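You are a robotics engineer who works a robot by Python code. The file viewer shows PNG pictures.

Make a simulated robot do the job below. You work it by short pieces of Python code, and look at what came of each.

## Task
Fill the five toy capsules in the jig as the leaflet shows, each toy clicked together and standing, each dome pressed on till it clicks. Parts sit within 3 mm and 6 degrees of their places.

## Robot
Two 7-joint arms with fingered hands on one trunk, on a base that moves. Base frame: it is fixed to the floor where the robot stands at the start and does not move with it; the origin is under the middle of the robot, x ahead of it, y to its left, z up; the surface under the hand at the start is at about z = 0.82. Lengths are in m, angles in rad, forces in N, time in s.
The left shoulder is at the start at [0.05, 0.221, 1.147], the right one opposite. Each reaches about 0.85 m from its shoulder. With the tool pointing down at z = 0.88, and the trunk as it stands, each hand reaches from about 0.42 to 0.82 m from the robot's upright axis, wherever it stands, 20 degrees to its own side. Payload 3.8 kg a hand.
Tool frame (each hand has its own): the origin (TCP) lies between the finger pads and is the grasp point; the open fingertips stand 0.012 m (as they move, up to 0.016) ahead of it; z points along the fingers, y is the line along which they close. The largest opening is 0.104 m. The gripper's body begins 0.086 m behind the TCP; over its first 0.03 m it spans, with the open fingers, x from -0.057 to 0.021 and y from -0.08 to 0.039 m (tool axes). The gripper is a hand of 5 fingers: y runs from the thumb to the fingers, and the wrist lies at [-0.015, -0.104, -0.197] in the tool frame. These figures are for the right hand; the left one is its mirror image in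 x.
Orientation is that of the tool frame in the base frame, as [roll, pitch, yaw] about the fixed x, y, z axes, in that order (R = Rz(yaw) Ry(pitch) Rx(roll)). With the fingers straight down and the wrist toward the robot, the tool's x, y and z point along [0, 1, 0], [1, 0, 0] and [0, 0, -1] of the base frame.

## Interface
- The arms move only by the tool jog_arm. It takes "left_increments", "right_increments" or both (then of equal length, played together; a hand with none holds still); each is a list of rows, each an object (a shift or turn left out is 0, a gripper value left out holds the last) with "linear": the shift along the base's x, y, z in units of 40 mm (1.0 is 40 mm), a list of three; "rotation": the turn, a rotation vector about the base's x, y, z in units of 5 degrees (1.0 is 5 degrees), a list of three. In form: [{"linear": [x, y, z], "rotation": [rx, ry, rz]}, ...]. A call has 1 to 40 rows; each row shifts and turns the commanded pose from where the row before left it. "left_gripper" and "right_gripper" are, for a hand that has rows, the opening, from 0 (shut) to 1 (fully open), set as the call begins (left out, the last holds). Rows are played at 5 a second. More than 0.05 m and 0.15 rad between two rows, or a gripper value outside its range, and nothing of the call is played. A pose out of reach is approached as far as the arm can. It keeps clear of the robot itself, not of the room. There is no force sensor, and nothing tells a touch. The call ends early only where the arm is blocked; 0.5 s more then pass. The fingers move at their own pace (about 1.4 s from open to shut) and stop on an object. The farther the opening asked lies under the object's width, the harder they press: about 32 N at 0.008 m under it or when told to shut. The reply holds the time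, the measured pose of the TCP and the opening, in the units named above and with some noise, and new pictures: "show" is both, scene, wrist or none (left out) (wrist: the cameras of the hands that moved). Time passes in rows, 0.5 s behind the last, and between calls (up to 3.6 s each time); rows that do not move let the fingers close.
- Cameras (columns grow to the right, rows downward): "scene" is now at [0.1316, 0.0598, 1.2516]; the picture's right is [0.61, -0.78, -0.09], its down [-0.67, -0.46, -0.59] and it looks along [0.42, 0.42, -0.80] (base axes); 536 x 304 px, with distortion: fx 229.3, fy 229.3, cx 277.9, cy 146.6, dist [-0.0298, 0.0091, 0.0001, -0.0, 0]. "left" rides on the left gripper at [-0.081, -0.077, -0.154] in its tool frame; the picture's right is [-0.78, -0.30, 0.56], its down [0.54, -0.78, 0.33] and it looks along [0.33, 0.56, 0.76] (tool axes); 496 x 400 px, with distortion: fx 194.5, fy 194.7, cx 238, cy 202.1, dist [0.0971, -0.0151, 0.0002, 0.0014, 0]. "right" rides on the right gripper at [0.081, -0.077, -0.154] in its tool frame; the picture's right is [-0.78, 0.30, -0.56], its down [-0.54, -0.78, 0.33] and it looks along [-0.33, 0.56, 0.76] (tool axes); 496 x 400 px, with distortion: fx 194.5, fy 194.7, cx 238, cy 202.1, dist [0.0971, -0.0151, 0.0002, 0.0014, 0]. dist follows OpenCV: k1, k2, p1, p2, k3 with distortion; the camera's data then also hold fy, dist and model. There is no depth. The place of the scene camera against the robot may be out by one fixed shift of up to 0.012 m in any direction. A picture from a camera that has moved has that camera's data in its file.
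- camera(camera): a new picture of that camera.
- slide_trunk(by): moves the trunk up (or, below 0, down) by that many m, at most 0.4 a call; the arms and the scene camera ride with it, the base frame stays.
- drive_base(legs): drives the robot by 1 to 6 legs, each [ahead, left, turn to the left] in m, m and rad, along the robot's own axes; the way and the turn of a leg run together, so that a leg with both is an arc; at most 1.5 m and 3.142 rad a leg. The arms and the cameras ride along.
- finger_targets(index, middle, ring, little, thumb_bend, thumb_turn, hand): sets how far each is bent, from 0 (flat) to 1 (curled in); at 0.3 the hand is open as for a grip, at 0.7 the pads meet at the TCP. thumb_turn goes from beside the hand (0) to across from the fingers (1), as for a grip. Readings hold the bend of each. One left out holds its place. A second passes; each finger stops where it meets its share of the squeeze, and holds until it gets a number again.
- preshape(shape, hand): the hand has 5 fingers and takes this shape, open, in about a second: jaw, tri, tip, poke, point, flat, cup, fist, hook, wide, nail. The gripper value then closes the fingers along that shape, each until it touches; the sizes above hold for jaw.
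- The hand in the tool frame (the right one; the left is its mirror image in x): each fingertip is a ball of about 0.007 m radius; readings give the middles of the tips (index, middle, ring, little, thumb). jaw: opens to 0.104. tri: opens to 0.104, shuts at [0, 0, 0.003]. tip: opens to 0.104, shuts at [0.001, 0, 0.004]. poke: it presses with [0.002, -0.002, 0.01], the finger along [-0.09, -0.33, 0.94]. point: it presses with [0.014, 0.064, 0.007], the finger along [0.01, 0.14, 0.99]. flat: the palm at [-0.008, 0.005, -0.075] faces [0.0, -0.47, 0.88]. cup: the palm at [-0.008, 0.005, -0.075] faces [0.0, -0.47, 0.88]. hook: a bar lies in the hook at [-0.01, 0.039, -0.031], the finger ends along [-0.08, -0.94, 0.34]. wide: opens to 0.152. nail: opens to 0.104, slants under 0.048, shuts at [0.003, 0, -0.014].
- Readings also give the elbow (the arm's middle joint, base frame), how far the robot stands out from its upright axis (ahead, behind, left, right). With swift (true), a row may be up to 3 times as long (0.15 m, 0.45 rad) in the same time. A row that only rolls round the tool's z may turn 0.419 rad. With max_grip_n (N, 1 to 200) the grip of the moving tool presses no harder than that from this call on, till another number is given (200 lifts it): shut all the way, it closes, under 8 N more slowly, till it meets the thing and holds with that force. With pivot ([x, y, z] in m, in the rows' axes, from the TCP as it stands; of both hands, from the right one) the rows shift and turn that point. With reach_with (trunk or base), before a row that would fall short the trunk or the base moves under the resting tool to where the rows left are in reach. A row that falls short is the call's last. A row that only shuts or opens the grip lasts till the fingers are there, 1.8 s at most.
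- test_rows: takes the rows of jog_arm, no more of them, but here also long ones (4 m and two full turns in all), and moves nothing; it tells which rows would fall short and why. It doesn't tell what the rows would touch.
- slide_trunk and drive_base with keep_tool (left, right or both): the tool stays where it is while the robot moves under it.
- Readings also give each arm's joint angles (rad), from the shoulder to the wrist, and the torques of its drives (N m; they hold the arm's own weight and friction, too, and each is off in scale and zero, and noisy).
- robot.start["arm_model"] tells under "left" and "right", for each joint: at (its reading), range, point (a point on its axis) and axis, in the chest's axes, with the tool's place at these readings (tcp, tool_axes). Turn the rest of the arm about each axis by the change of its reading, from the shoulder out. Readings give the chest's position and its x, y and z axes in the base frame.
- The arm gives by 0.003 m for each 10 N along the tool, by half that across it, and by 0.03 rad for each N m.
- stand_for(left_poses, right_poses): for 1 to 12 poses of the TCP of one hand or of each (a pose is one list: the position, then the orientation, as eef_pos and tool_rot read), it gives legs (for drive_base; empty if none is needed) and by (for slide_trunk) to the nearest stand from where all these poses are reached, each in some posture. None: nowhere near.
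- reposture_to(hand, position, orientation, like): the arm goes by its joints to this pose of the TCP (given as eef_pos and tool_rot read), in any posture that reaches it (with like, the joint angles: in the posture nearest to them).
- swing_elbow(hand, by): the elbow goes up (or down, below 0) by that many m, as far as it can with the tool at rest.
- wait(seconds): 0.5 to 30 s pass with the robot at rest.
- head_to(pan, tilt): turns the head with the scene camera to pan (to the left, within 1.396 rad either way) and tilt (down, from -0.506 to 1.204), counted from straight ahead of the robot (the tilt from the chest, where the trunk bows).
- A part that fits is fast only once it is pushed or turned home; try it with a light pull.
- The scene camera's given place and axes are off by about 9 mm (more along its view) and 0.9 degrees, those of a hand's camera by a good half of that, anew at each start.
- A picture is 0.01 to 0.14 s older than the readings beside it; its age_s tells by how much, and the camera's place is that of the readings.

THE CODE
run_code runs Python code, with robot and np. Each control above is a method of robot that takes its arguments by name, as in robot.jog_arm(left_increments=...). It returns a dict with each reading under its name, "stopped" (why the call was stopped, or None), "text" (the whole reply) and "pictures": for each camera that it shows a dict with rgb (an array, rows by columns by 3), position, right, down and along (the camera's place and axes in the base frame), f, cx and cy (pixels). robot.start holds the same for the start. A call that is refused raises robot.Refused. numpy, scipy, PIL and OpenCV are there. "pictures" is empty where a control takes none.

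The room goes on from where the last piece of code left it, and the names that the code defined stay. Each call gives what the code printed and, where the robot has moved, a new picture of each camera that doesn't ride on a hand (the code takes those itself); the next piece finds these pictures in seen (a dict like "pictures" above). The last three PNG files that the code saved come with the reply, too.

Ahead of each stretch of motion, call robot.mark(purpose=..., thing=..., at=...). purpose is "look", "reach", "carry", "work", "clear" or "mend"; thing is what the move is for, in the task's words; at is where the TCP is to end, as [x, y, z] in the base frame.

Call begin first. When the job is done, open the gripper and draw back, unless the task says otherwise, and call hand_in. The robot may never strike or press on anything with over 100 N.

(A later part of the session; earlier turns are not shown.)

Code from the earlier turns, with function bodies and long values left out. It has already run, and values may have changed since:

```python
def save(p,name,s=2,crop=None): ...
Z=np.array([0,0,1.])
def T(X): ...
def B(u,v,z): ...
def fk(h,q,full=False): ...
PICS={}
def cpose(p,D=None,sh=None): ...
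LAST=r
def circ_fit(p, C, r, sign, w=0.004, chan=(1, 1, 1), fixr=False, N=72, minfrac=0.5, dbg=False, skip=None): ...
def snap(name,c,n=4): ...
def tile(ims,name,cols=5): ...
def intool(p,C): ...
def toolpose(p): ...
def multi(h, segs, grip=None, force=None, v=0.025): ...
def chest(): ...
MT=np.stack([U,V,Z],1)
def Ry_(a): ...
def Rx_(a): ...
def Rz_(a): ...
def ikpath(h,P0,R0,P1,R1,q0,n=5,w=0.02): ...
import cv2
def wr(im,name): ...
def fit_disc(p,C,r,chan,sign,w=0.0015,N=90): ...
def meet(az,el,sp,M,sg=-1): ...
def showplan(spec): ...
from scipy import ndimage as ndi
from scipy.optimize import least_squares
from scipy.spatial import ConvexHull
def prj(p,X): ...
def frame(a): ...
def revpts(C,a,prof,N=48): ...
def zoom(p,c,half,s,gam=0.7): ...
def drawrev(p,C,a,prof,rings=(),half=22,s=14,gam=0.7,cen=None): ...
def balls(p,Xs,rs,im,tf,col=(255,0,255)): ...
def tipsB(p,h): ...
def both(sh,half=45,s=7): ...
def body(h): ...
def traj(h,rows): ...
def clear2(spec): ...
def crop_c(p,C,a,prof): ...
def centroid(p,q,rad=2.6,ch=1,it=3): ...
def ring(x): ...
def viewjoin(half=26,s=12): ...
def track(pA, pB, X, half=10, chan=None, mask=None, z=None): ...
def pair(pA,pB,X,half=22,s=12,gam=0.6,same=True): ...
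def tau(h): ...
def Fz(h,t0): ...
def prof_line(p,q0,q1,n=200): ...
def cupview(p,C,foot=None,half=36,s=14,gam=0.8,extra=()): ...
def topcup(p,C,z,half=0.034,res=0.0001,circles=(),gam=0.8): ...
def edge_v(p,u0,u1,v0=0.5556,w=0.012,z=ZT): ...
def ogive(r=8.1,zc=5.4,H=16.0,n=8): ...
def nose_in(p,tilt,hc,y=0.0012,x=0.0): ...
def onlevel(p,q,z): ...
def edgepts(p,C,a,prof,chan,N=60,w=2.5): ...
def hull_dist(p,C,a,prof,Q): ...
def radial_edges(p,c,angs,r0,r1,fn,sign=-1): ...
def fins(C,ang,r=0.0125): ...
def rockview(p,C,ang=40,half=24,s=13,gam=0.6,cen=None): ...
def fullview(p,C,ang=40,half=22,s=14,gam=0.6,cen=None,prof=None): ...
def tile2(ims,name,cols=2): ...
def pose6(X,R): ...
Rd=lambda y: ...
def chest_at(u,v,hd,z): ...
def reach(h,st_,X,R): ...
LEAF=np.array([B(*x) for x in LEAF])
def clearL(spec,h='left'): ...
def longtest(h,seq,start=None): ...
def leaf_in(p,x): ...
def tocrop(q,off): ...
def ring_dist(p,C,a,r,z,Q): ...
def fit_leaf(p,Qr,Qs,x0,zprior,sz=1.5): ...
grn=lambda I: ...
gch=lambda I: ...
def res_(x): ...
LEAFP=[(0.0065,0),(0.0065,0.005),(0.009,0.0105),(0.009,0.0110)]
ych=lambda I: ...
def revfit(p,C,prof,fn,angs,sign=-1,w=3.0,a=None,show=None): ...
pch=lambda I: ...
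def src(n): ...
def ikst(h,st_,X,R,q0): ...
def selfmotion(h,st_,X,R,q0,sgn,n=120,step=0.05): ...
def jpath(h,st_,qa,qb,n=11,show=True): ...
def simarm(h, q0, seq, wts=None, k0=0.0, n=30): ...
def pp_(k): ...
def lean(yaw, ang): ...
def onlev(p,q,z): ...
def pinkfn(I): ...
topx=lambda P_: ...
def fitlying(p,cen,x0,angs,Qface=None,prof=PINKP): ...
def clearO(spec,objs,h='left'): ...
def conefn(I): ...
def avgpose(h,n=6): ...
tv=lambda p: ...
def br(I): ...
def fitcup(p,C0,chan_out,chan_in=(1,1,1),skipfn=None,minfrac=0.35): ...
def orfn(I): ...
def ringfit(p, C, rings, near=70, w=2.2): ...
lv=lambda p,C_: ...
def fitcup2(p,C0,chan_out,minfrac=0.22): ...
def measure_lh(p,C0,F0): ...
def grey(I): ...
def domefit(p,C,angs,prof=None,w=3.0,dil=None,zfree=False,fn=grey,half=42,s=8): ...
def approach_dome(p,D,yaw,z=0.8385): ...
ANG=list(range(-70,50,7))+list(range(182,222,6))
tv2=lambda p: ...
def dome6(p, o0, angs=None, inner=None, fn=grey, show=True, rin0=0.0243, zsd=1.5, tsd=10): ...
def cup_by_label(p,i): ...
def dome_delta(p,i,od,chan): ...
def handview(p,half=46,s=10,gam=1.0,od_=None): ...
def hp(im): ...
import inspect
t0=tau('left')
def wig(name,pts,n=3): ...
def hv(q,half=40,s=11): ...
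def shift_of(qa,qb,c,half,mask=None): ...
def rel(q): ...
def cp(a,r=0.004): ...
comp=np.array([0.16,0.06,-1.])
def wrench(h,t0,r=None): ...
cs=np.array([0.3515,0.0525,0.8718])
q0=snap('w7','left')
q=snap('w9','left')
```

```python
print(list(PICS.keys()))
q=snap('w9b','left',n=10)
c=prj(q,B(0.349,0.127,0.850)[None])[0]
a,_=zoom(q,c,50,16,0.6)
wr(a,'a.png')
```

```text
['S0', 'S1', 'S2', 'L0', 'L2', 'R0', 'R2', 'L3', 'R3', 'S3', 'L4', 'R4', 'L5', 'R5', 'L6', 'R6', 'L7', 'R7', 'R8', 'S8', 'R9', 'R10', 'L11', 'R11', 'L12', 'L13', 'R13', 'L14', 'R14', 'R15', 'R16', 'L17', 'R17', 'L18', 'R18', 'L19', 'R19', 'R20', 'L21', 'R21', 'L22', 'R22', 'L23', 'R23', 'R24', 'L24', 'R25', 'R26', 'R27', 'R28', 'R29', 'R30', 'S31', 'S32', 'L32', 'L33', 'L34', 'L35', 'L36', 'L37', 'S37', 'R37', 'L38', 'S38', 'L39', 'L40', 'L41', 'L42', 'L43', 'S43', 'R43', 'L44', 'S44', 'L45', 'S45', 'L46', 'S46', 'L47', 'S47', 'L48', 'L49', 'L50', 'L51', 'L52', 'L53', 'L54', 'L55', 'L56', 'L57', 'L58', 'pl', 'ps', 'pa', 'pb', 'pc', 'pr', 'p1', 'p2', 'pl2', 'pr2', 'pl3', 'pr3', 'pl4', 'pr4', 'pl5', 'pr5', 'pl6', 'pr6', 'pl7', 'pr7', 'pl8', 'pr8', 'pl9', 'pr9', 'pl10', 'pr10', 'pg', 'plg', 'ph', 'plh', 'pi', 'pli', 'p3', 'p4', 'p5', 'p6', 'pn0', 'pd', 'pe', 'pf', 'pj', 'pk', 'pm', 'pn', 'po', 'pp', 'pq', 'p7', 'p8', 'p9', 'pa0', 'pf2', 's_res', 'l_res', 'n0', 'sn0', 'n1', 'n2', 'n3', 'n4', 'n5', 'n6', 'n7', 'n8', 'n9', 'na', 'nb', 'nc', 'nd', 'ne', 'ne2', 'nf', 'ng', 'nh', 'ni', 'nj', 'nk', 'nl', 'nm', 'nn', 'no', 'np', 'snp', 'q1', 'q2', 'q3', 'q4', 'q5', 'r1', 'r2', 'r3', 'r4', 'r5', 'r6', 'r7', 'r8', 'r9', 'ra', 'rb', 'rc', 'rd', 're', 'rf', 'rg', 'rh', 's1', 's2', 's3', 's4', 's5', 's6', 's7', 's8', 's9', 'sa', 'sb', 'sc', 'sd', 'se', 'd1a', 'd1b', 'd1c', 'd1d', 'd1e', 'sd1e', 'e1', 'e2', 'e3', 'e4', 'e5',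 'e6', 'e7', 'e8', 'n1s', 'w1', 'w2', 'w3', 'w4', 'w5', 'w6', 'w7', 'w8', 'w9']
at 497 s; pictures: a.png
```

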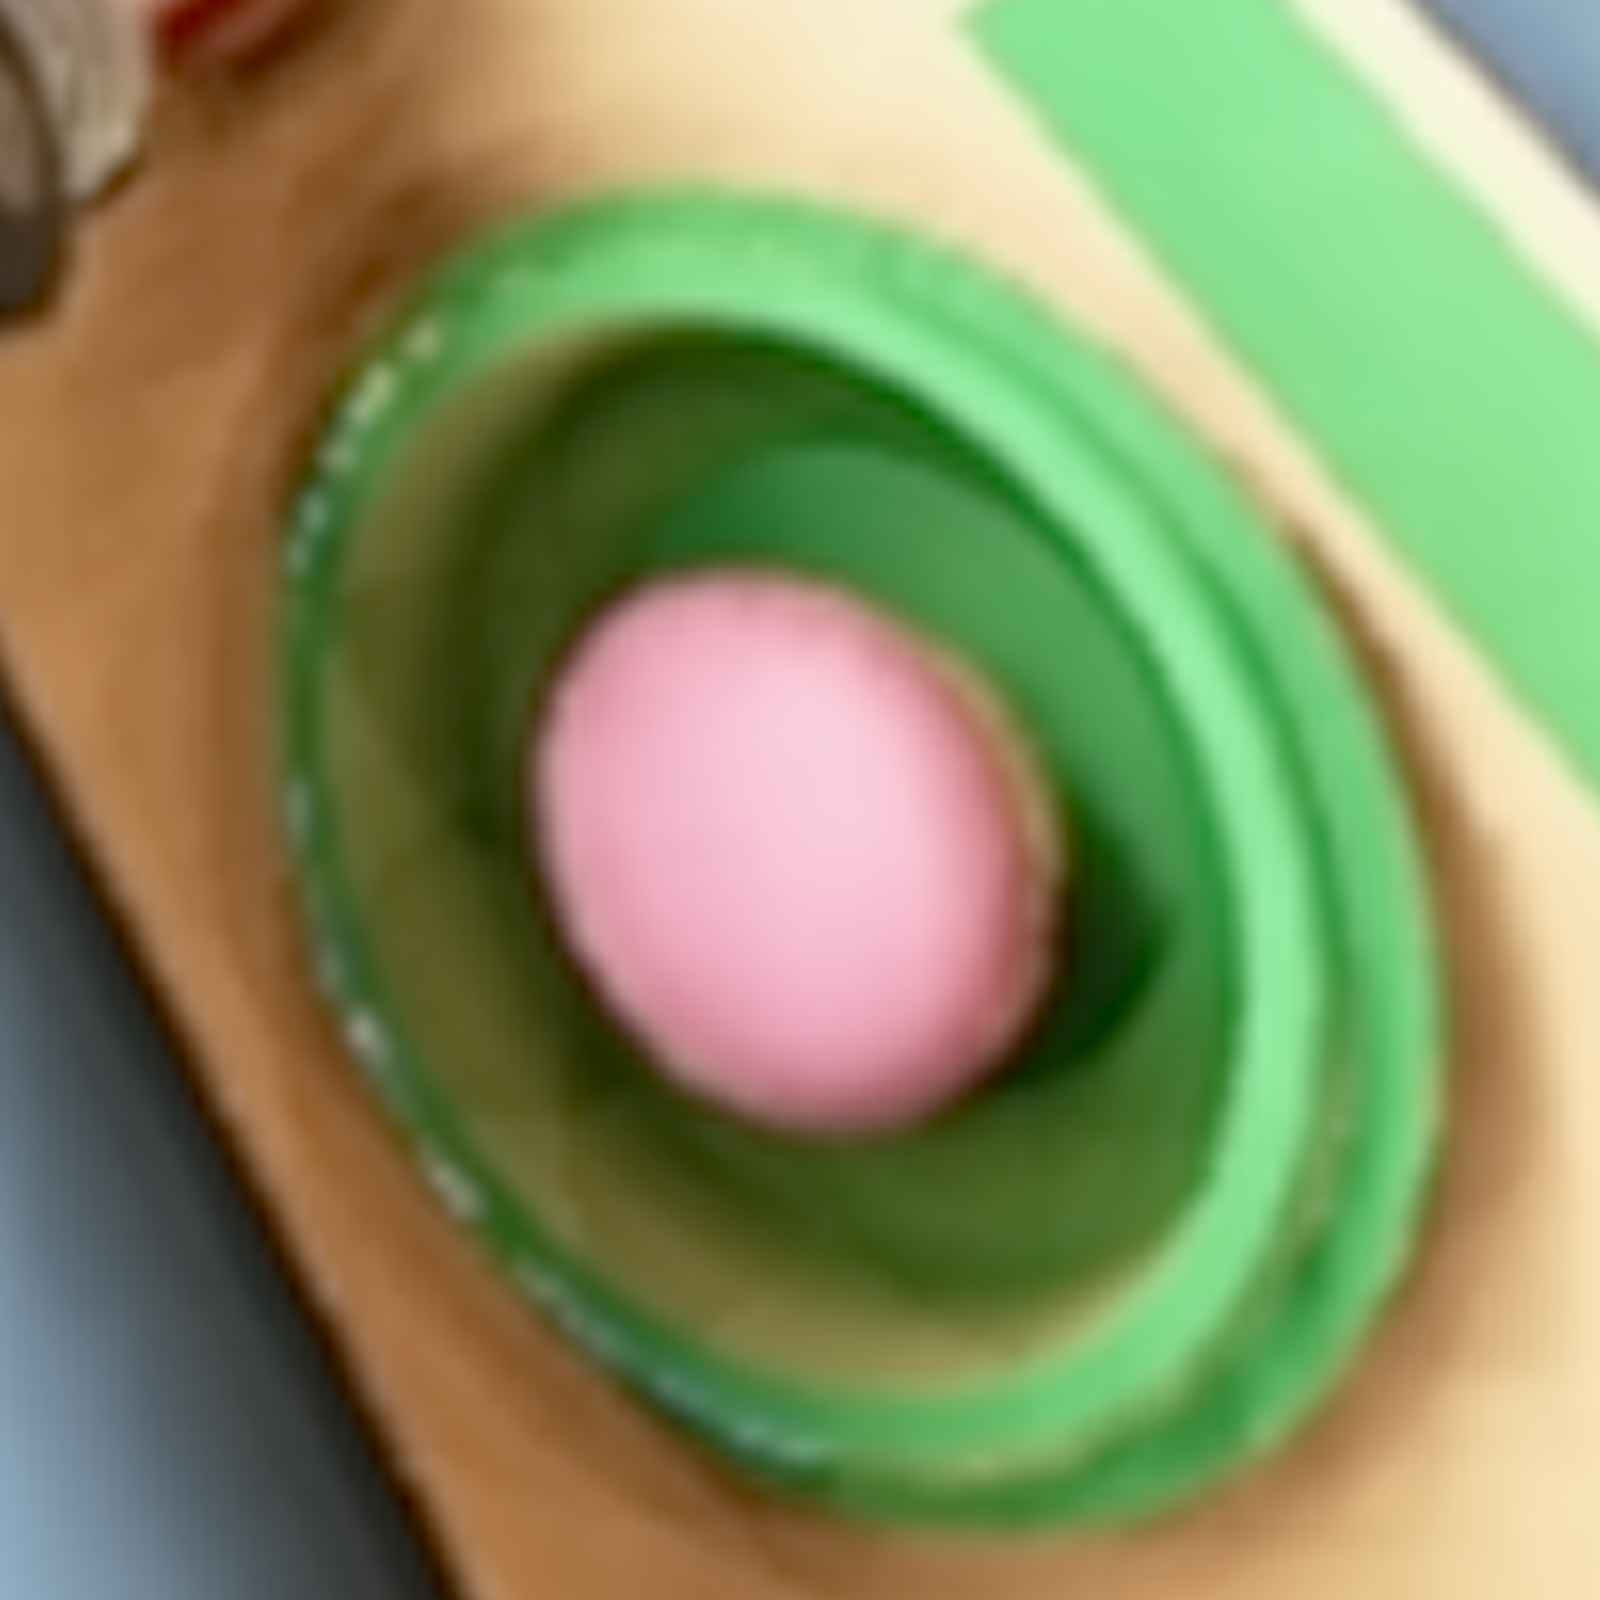

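```python
# leaflet plane: bottom u .553,z ZT ; top (0.70,1.09)
def leafpt(v,s): return B(0.553+(0.70-0.553)*s,v,0.8205+(1.09-0.8205)*s)
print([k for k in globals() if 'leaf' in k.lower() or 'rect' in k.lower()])
res=[]
for n,p_ in PICS.items():
    try:
        o,Rc=cpose(p_)
        X=leafpt(-0.05,0.25); d=X-o
        uv=prj(p_,X[None])[0]
        h_,w_=p_['rgb'].shape[:2]
        if (Rc.T@d)[2]>0 and 10<uv[0]<w_-10 and 10<uv[1]<h_-10: res.append((round(float(np.linalg.norm(d)),3),n,uv.round()))
    except Exception as e: pass
res.sort(key=lambda x:x[0]); print(res[:40])
```

```text
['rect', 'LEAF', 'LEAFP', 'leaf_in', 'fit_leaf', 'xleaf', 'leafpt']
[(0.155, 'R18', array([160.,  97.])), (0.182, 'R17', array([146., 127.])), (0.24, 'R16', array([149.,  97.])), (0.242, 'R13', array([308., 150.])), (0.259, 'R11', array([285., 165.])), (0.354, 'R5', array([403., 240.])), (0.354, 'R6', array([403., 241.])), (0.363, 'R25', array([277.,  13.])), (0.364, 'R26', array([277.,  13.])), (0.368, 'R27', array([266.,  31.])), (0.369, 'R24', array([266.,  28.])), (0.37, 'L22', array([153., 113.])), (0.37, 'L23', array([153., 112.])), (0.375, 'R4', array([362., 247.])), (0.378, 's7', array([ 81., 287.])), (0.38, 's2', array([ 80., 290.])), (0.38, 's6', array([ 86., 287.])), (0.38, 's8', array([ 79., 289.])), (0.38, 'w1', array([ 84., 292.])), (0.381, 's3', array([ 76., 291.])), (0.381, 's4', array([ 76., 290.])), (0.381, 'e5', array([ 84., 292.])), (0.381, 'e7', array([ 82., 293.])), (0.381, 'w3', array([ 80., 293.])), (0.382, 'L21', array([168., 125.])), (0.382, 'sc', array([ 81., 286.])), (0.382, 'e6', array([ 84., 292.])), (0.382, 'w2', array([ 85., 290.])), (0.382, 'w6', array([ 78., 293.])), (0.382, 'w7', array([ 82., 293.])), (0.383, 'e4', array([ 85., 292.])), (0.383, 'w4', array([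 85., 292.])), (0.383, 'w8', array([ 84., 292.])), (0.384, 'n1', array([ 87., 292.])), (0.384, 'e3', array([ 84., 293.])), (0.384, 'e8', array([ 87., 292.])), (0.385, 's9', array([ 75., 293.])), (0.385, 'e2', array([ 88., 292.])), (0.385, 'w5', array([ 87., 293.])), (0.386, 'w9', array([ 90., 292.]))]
at 497 s; pictures: none, as the robot has not moved
```

```python
print(LEAF, LEAFP)
save(PICS['R13'],'a.png',3); save(PICS['R5'],'b.png',3); save(PICS['R18'],'c.png',3)
```

```text
[[0.5681 0.0458 0.8205]
 [0.565  0.0551 0.8205]
 [0.5618 0.0644 0.8205]
 ...
 [0.6793 0.1761 1.0905]
 [0.6793 0.1761 1.0905]
 [0.6793 0.1761 1.0905]] [(0.0065, 0), (0.0065, 0.005), (0.009, 0.0105), (0.009, 0.011)]
at 497 s; pictures: a.png, b.png, c.png
```

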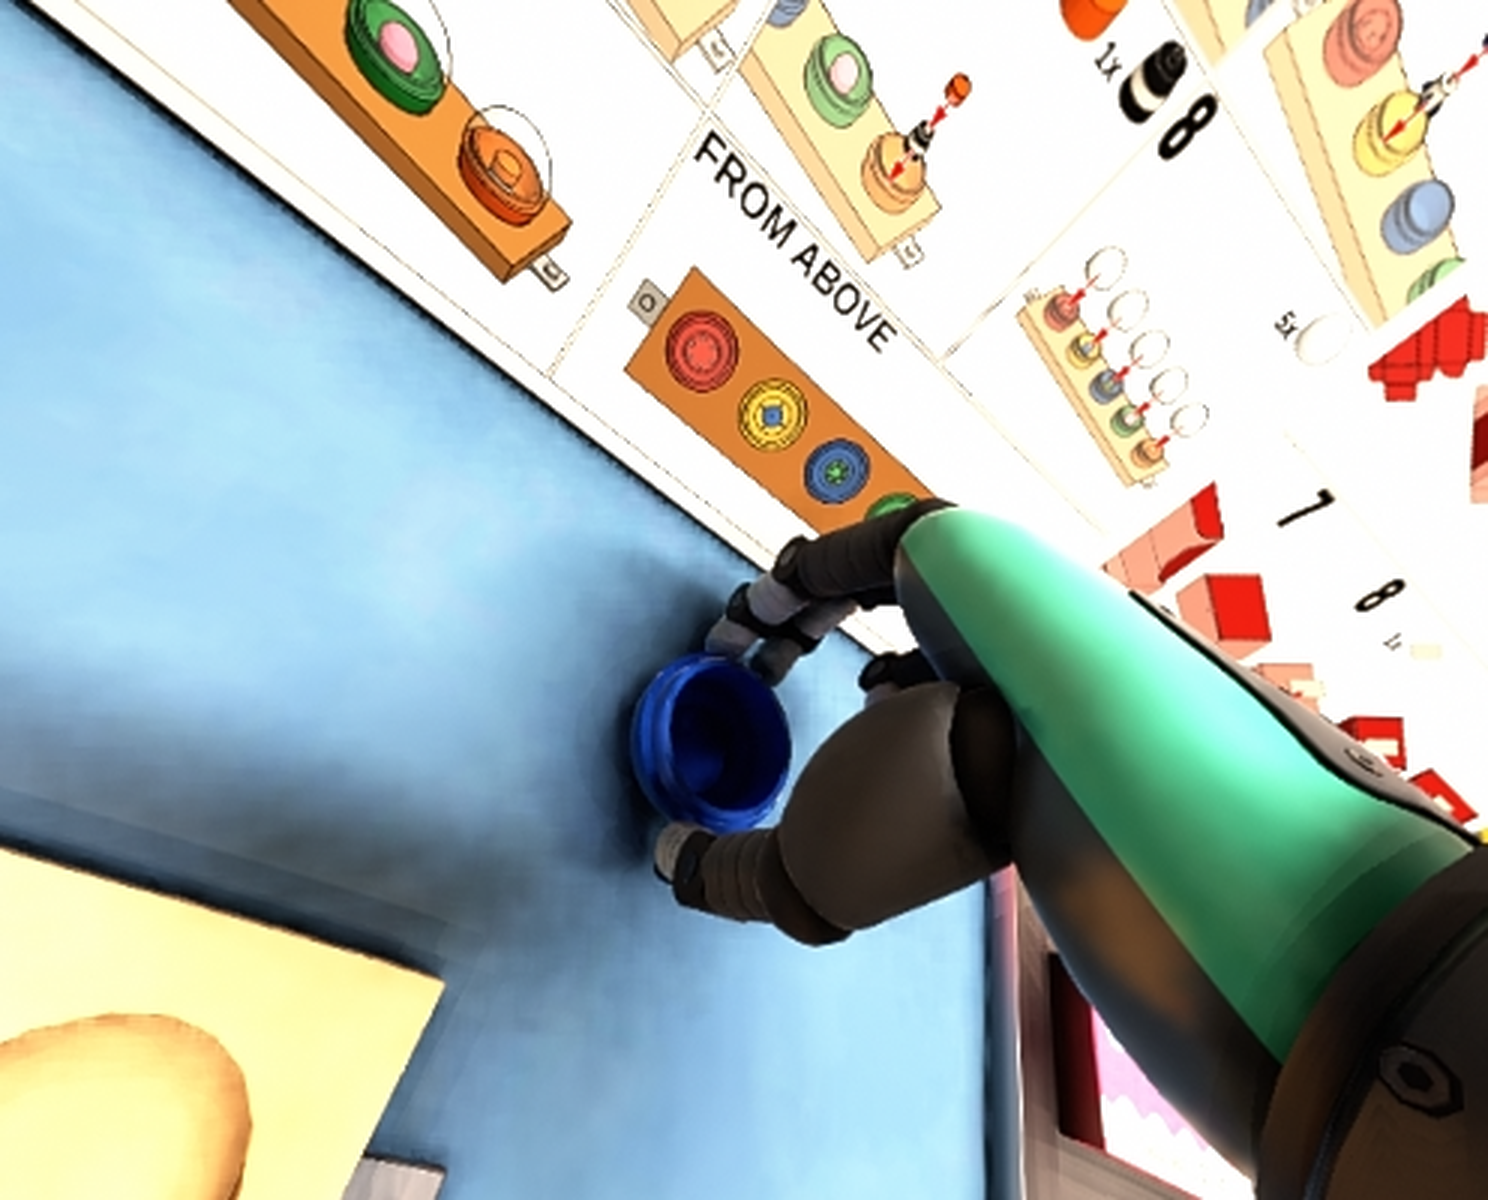

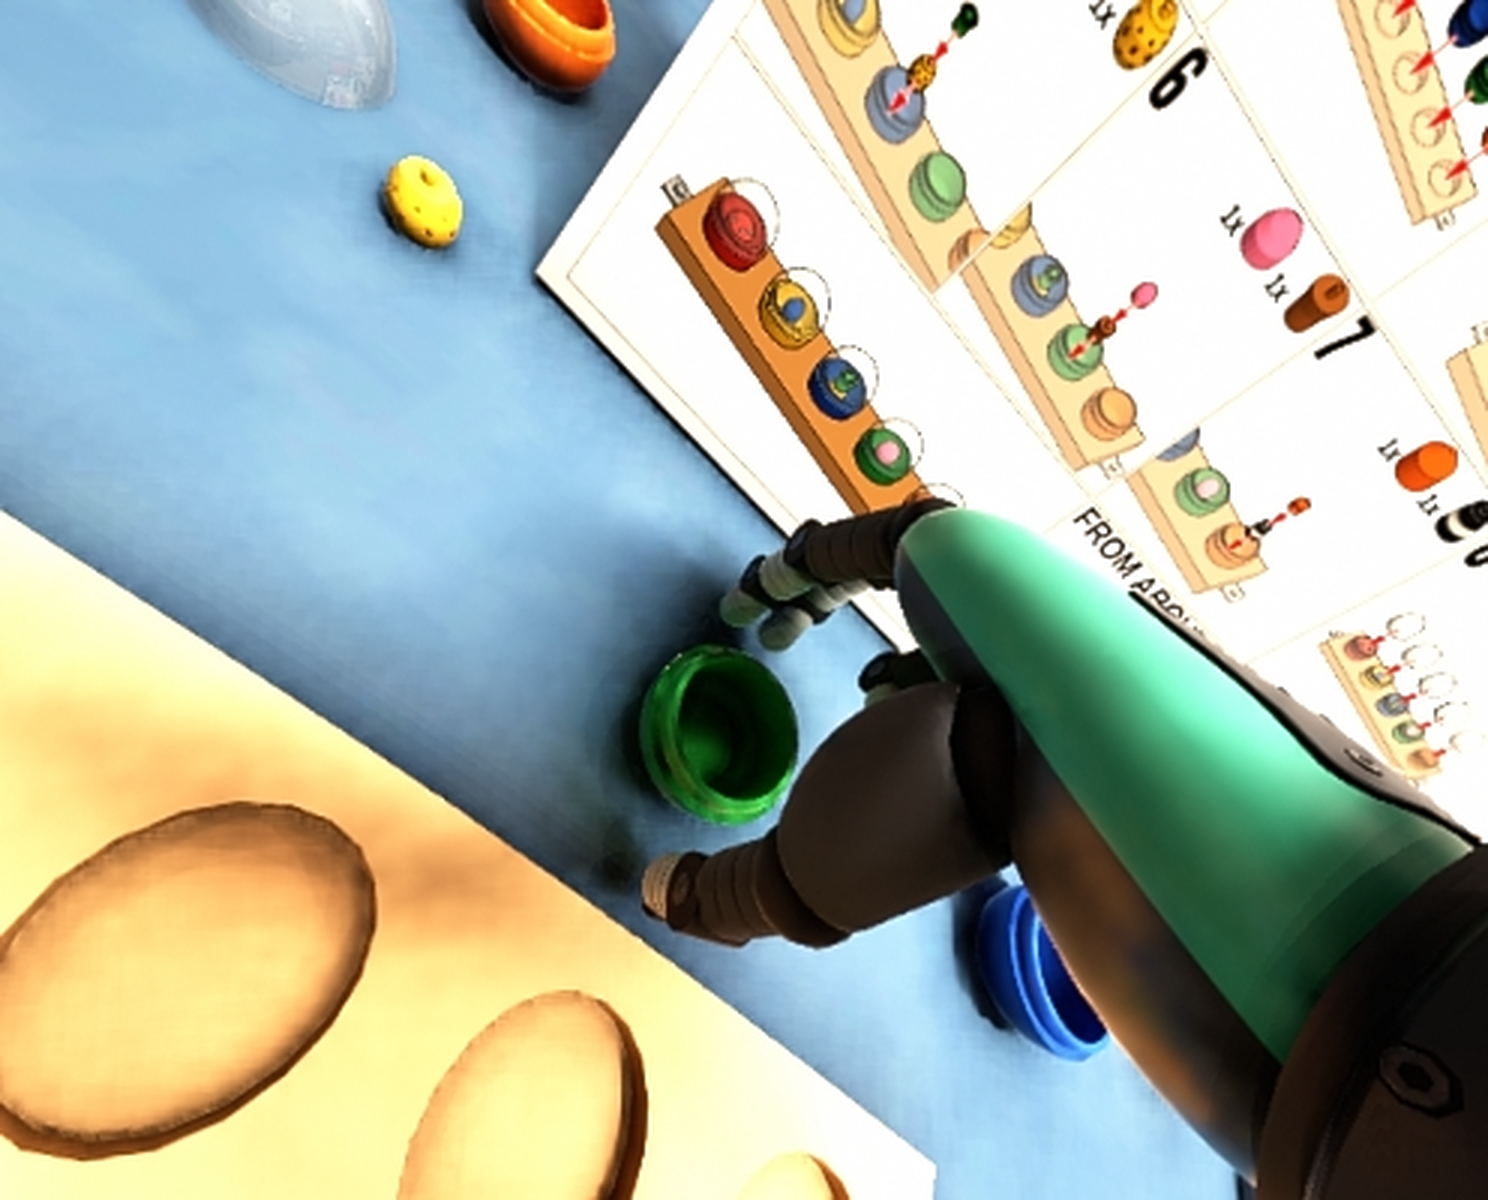

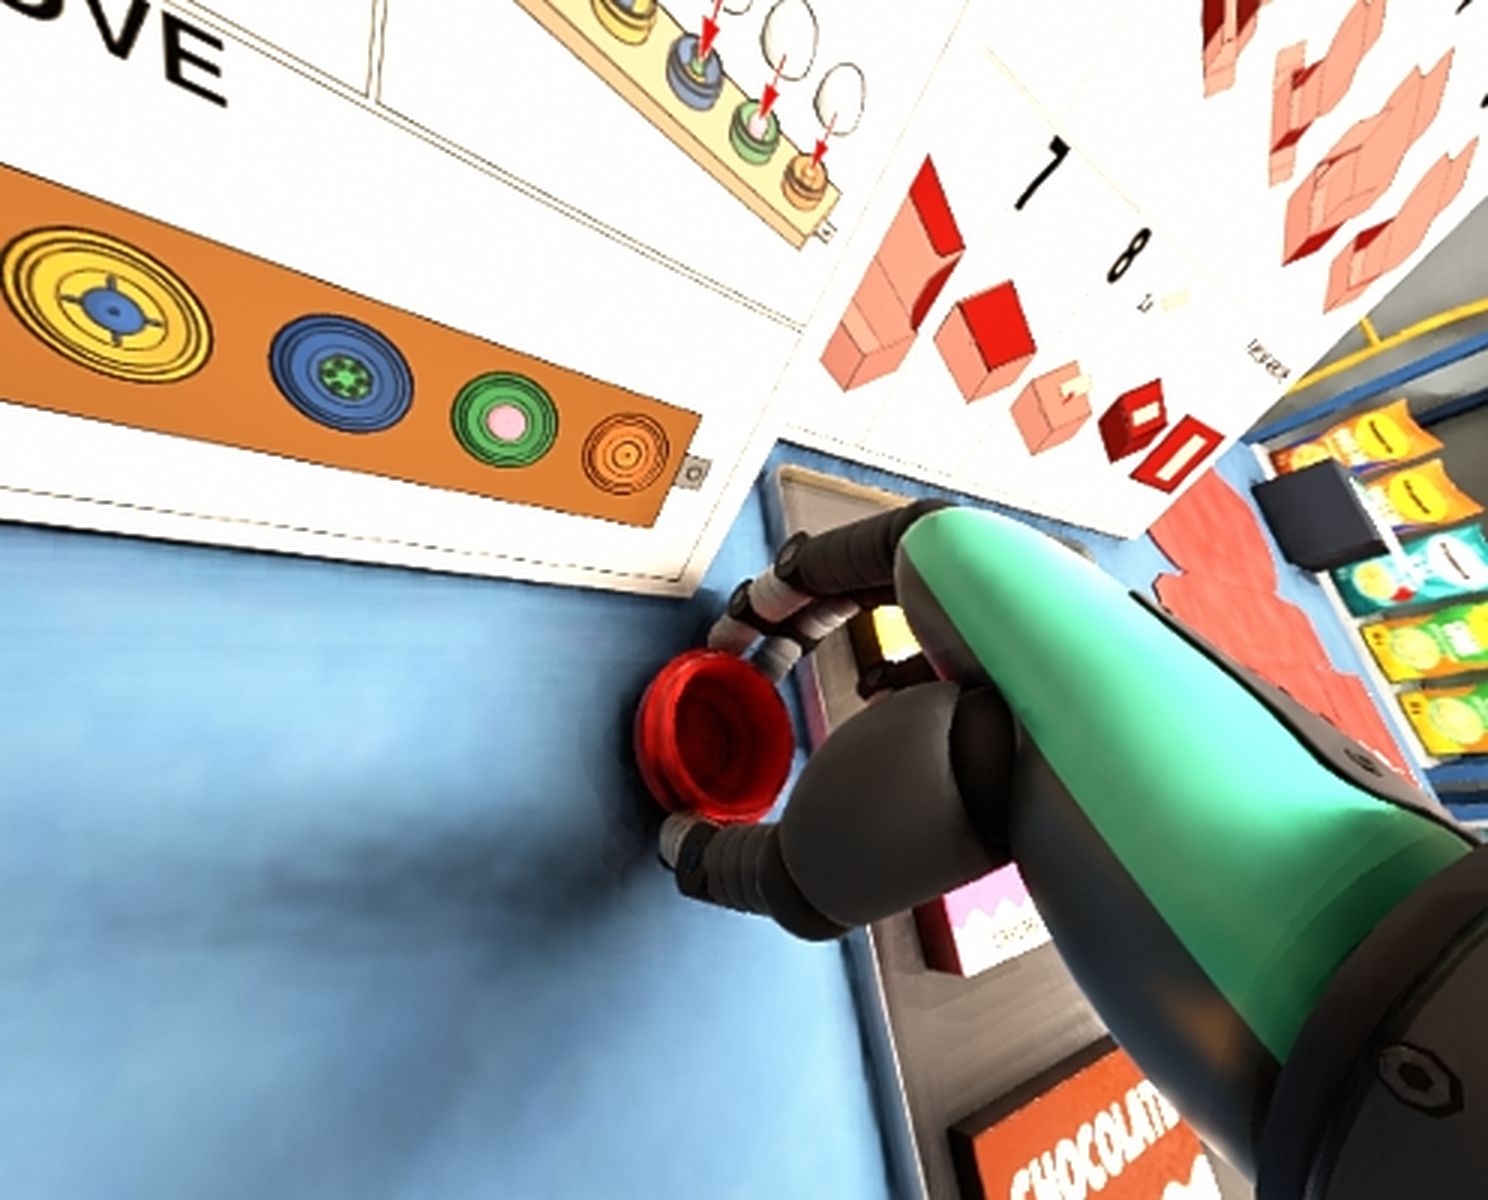

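```python
def ringsov(q,C,rings,half=50,s=16,gam=0.6,cen=None,a=Z):
    c=prj(q,C[None])[0] if cen is None else cen
    im,tf=zoom(q,c,half,s,gam)
    cols=[(255,0,0),(0,0,255),(255,255,0),(255,0,255),(0,255,255),(255,255,255)]
    for k,(r,dz) in enumerate(rings):
        P_=tf(prj(q,revpts(C,a,[(r/1000,dz/1000)],90)))
        for x in P_: cv2.circle(im,tuple(np.round(x).astype(int).tolist()),2,cols[k%6],-1)
    return im
q=PICS['w9b']
a=circ_fit(q,B(0.349,0.127,0.857),0.0212,-1,w=0.002,chan=(0,1,0),minfrac=0.3) if True else None
print(a)
```

```text
(array([0.2908, 0.2311, 0.857 ]), np.float64(0.024349773971761864), np.float64(0.00024408247675421666), np.float64(0.9166666666666666))
at 497 s; pictures: none, as the robot has not moved
```

```python
b=circ_fit(q,a[0],0.0212,1,w=0.002,chan=(0,1,0),minfrac=0.3); print(T(a[0]),T(b[0]),b[1:])
Cg=b[0]
im=ringsov(q,Cg,[(b[1]*1000,0),(24.3,0),(24.3,-7),(27.5,-7),(27.5,-12)],cen=prj(q,B(0.349,0.127,0.850)[None])[0])
wr(im,'a.png')
```

```text
[0.3493 0.1262 0.857 ] [0.3488 0.1266 0.857 ] (np.float64(0.0210738038922892), np.float64(9.593611426932597e-05), np.float64(0.6805555555555556))
at 497 s; pictures: a.png
```

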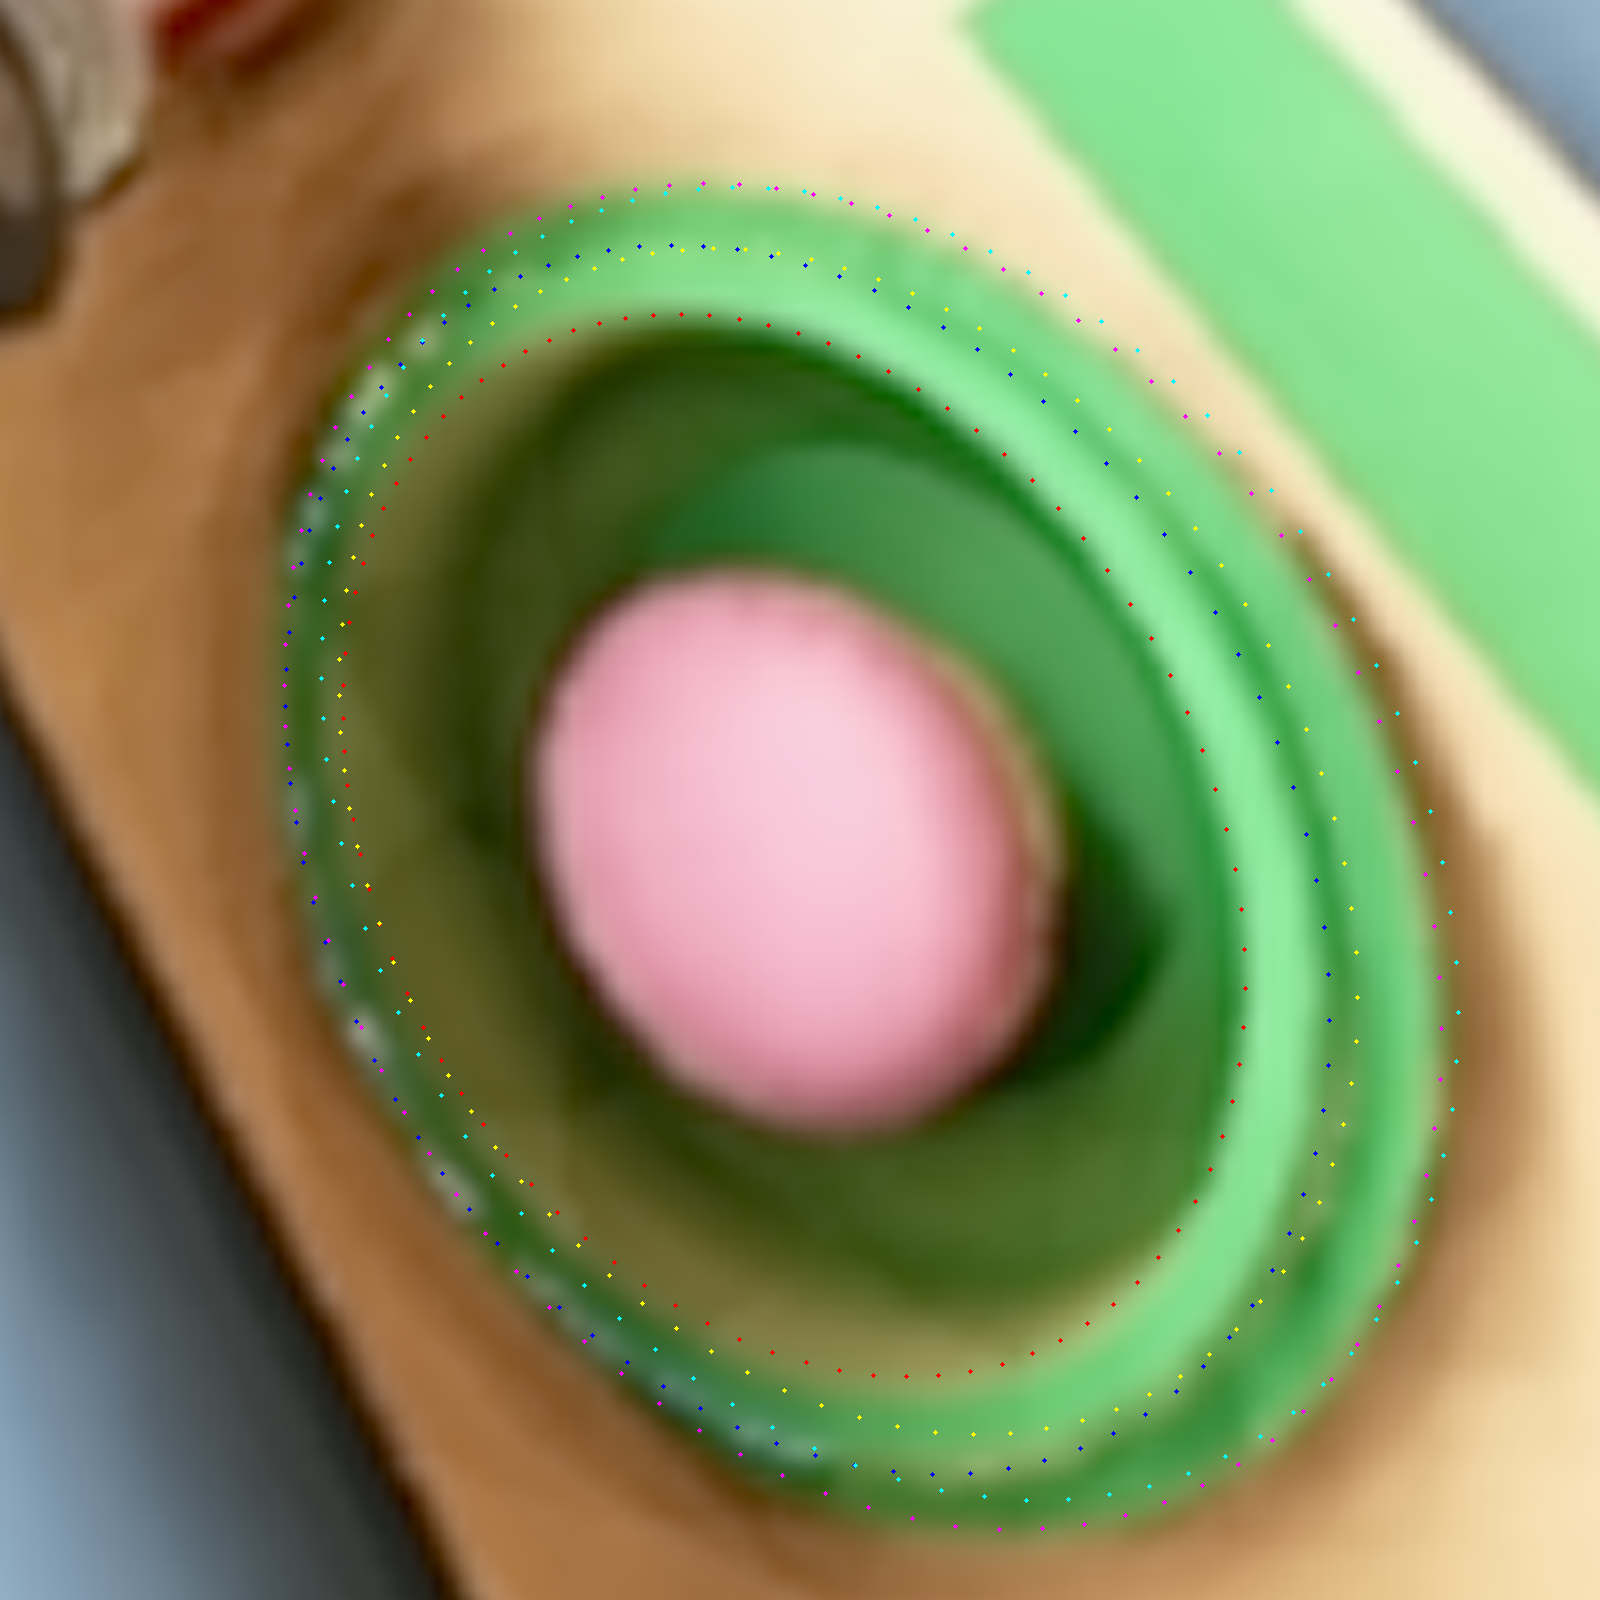

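```python
ims=[]
for n in ['e6','w6']:
    q=PICS[n]; t_,R_t=toolpose(q)
    C0=t_+R_t@np.array([0,0,0.018]); C0[2]=0.857
    b=circ_fit(q,C0,0.0212,1,w=0.003,chan=(1,0,-0.5),minfrac=0.2,fixr=True); print(n,T(b[0]),b[1:],'cup in tool',intool(q,b[0]))
    c=prj(q,(t_+R_t@np.array([0,0,0.022]))[None])[0]
    im=ringsov(q,b[0],[(21.2,0),(24.3,0),(24.3,-7),(27.5,-7)],half=36,s=13,gam=1.3,cen=c); ims.append(im)
tile(ims,'a.png',2)
ims=[]
for n in ['e6','w6']:
    q=PICS[n]; t_,R_t=toolpose(q);c=prj(q,(t_+R_t@np.array([0,0,0.022]))[None])[0]
    g=q['rgb'][...,2].astype(float)-0.5*q['rgb'][...,0]; g=g-ndi.gaussian_filter(g,2.5)
    qq=dict(q); qq['rgb']=np.repeat((128+g*9)[...,None],3,2)
    ims.append(zoom(qq,c,36,13,1.0)[0])
tile(ims,'b.png',2)
```

```text
e6 [0.3516 0.0508 0.857 ] (0.0212, np.float64(0.0003245886709999335), np.float64(0.3611111111111111)) cup in tool [0.0006 0.001  0.0179]
w6 [0.3495 0.0529 0.857 ] (0.0212, np.float64(0.00032414156657455085), np.float64(0.38888888888888884)) cup in tool [ 0.0006 -0.0016  0.0121]
at 497 s; pictures: a.png, b.png
```

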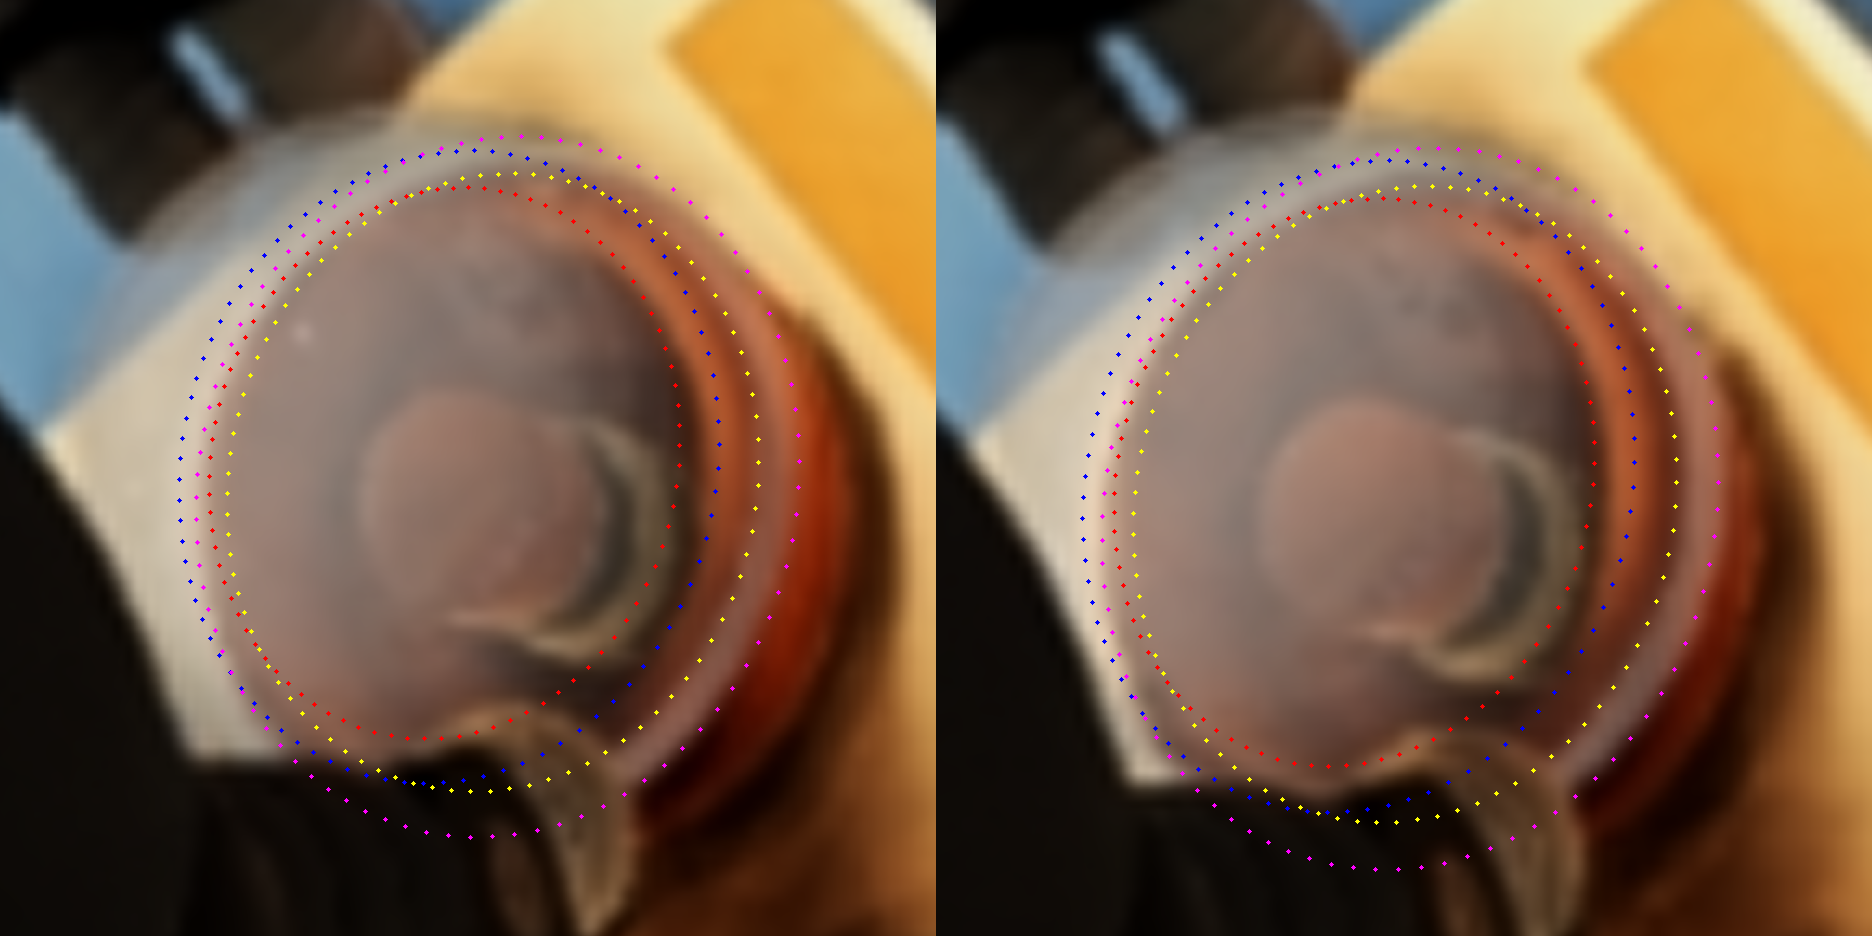

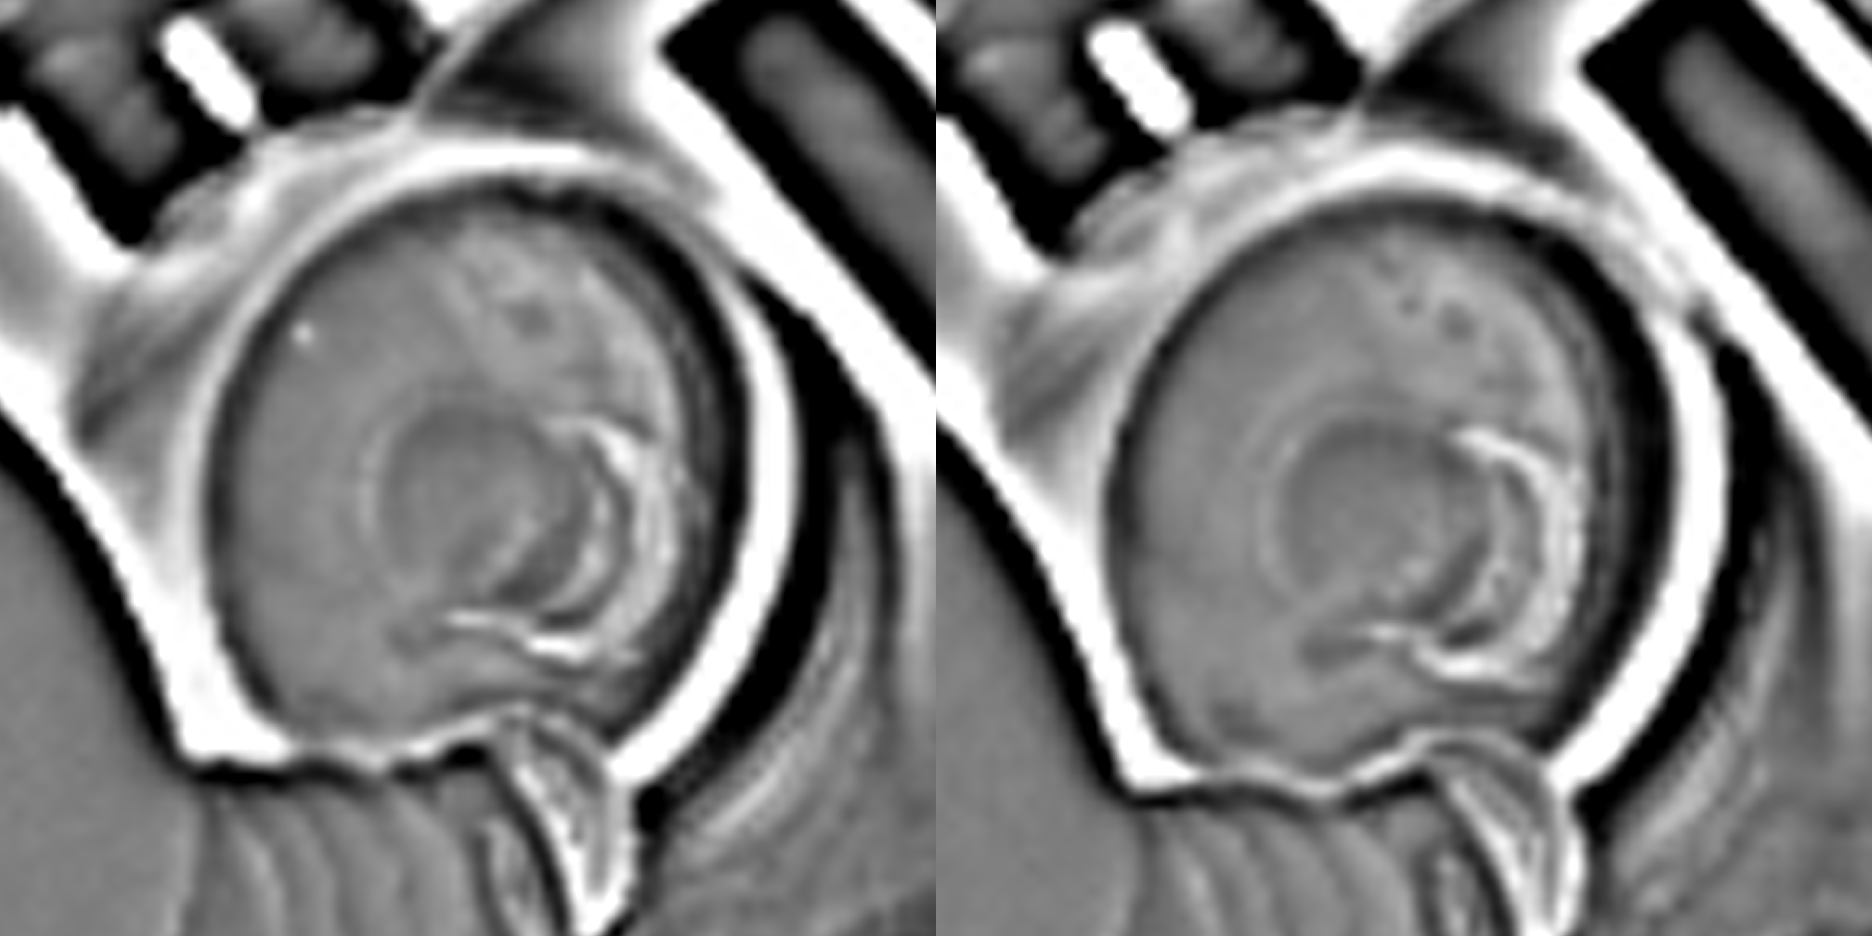

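```python
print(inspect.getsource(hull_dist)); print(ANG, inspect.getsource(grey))
CUPP=[(0.0243,-0.0005),(0.0243,-0.007),(0.0275,-0.007)]
org=lambda I:I[...,0]-I[...,2]*1.0-0.0*I[...,1]
def hull_edges(p,C,a,prof,angs,w,fn,sign):
    q=prj(p,revpts(C,a,prof,72)); H_=ConvexHull(q); eq=H_.equations; c=q[H_.vertices].mean(0); Q=[]
    for an in angs:
        dv_=np.array([np.cos(np.radians(an)),np.sin(np.radians(an))]); den=eq[:,:2]@dv_
        r_=np.min(np.where(den>1e-6,-(eq[:,:2]@c+eq[:,2])/np.where(den>1e-6,den,1),1e9)); Q.append(radial_edges(p,c,[an],r_-w,r_+w,fn,sign)[0])
    return np.array(Q)
def cup_thru(p,C,fn_in=lambda I:I[...,0],fn_out=lambda I:I[...,1]):
    C=C.copy()
    for w in (3,2,1.5):
        Qo=hull_edges(p,C,Z,CUPP,range(140,290,6),w,fn_out,1)
        Qi=hull_edges(p,C,Z,[(0.0212,0)],range(-70,40,5),w,fn_in,1)
        f=lambda x:np.r_[hull_dist(p,C+B(x[0],x[1],0)/1000,Z,CUPP,Qo)-x[2],hull_dist(p,C+B(x[0],x[1],0)/1000,Z,[(0.0212,0)],Qi),x[2]*1.0]
        s_=least_squares(f,[0.,0,0],loss='soft_l1',f_scale=0.3,jac='3-point'); C=C+B(s_.x[0],s_.x[1],0)/1000
    return C,s_,np.r_[Qo,Qi]
ims=[]
for n in ['e6','w1','w6','w7']:
    q=PICS[n]; t_,R_t=toolpose(q)
    C0=t_+R_t@np.array([0,-0.001,0.018]); C0[2]=0.857
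    C,s_,Q=cup_thru(q,C0); print(n,T(C),'tool',(intool(q,C)*1000).round(2),'rms',s_.fun.std().round(2),s_.x[2].round(2))
    c=prj(q,(t_+R_t@np.array([0,0,0.022]))[None])[0]
    im=ringsov(q,C,[(21.2,0),(24.3,0),(24.3,-7),(27.5,-7)],half=36,s=13,gam=1.3,cen=c)
    for y in (Q-c+36)*13: cv2.circle(im,tuple(np.round(y).astype(int).tolist()),3,(0,255,0),-1)
    ims.append(im)
tile(ims,'a.png',2)
```

```text
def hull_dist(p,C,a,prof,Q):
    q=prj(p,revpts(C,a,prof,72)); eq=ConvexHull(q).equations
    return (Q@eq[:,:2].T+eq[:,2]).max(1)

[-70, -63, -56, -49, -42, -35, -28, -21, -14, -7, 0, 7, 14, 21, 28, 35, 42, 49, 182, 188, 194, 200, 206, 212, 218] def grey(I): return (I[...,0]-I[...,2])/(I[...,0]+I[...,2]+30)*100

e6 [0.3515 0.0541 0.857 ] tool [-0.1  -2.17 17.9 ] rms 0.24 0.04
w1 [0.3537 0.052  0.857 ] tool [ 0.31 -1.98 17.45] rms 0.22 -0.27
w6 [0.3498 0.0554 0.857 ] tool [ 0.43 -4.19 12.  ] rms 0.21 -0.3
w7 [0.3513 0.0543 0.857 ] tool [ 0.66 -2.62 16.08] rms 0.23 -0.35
at 497 s; pictures: a.png
```

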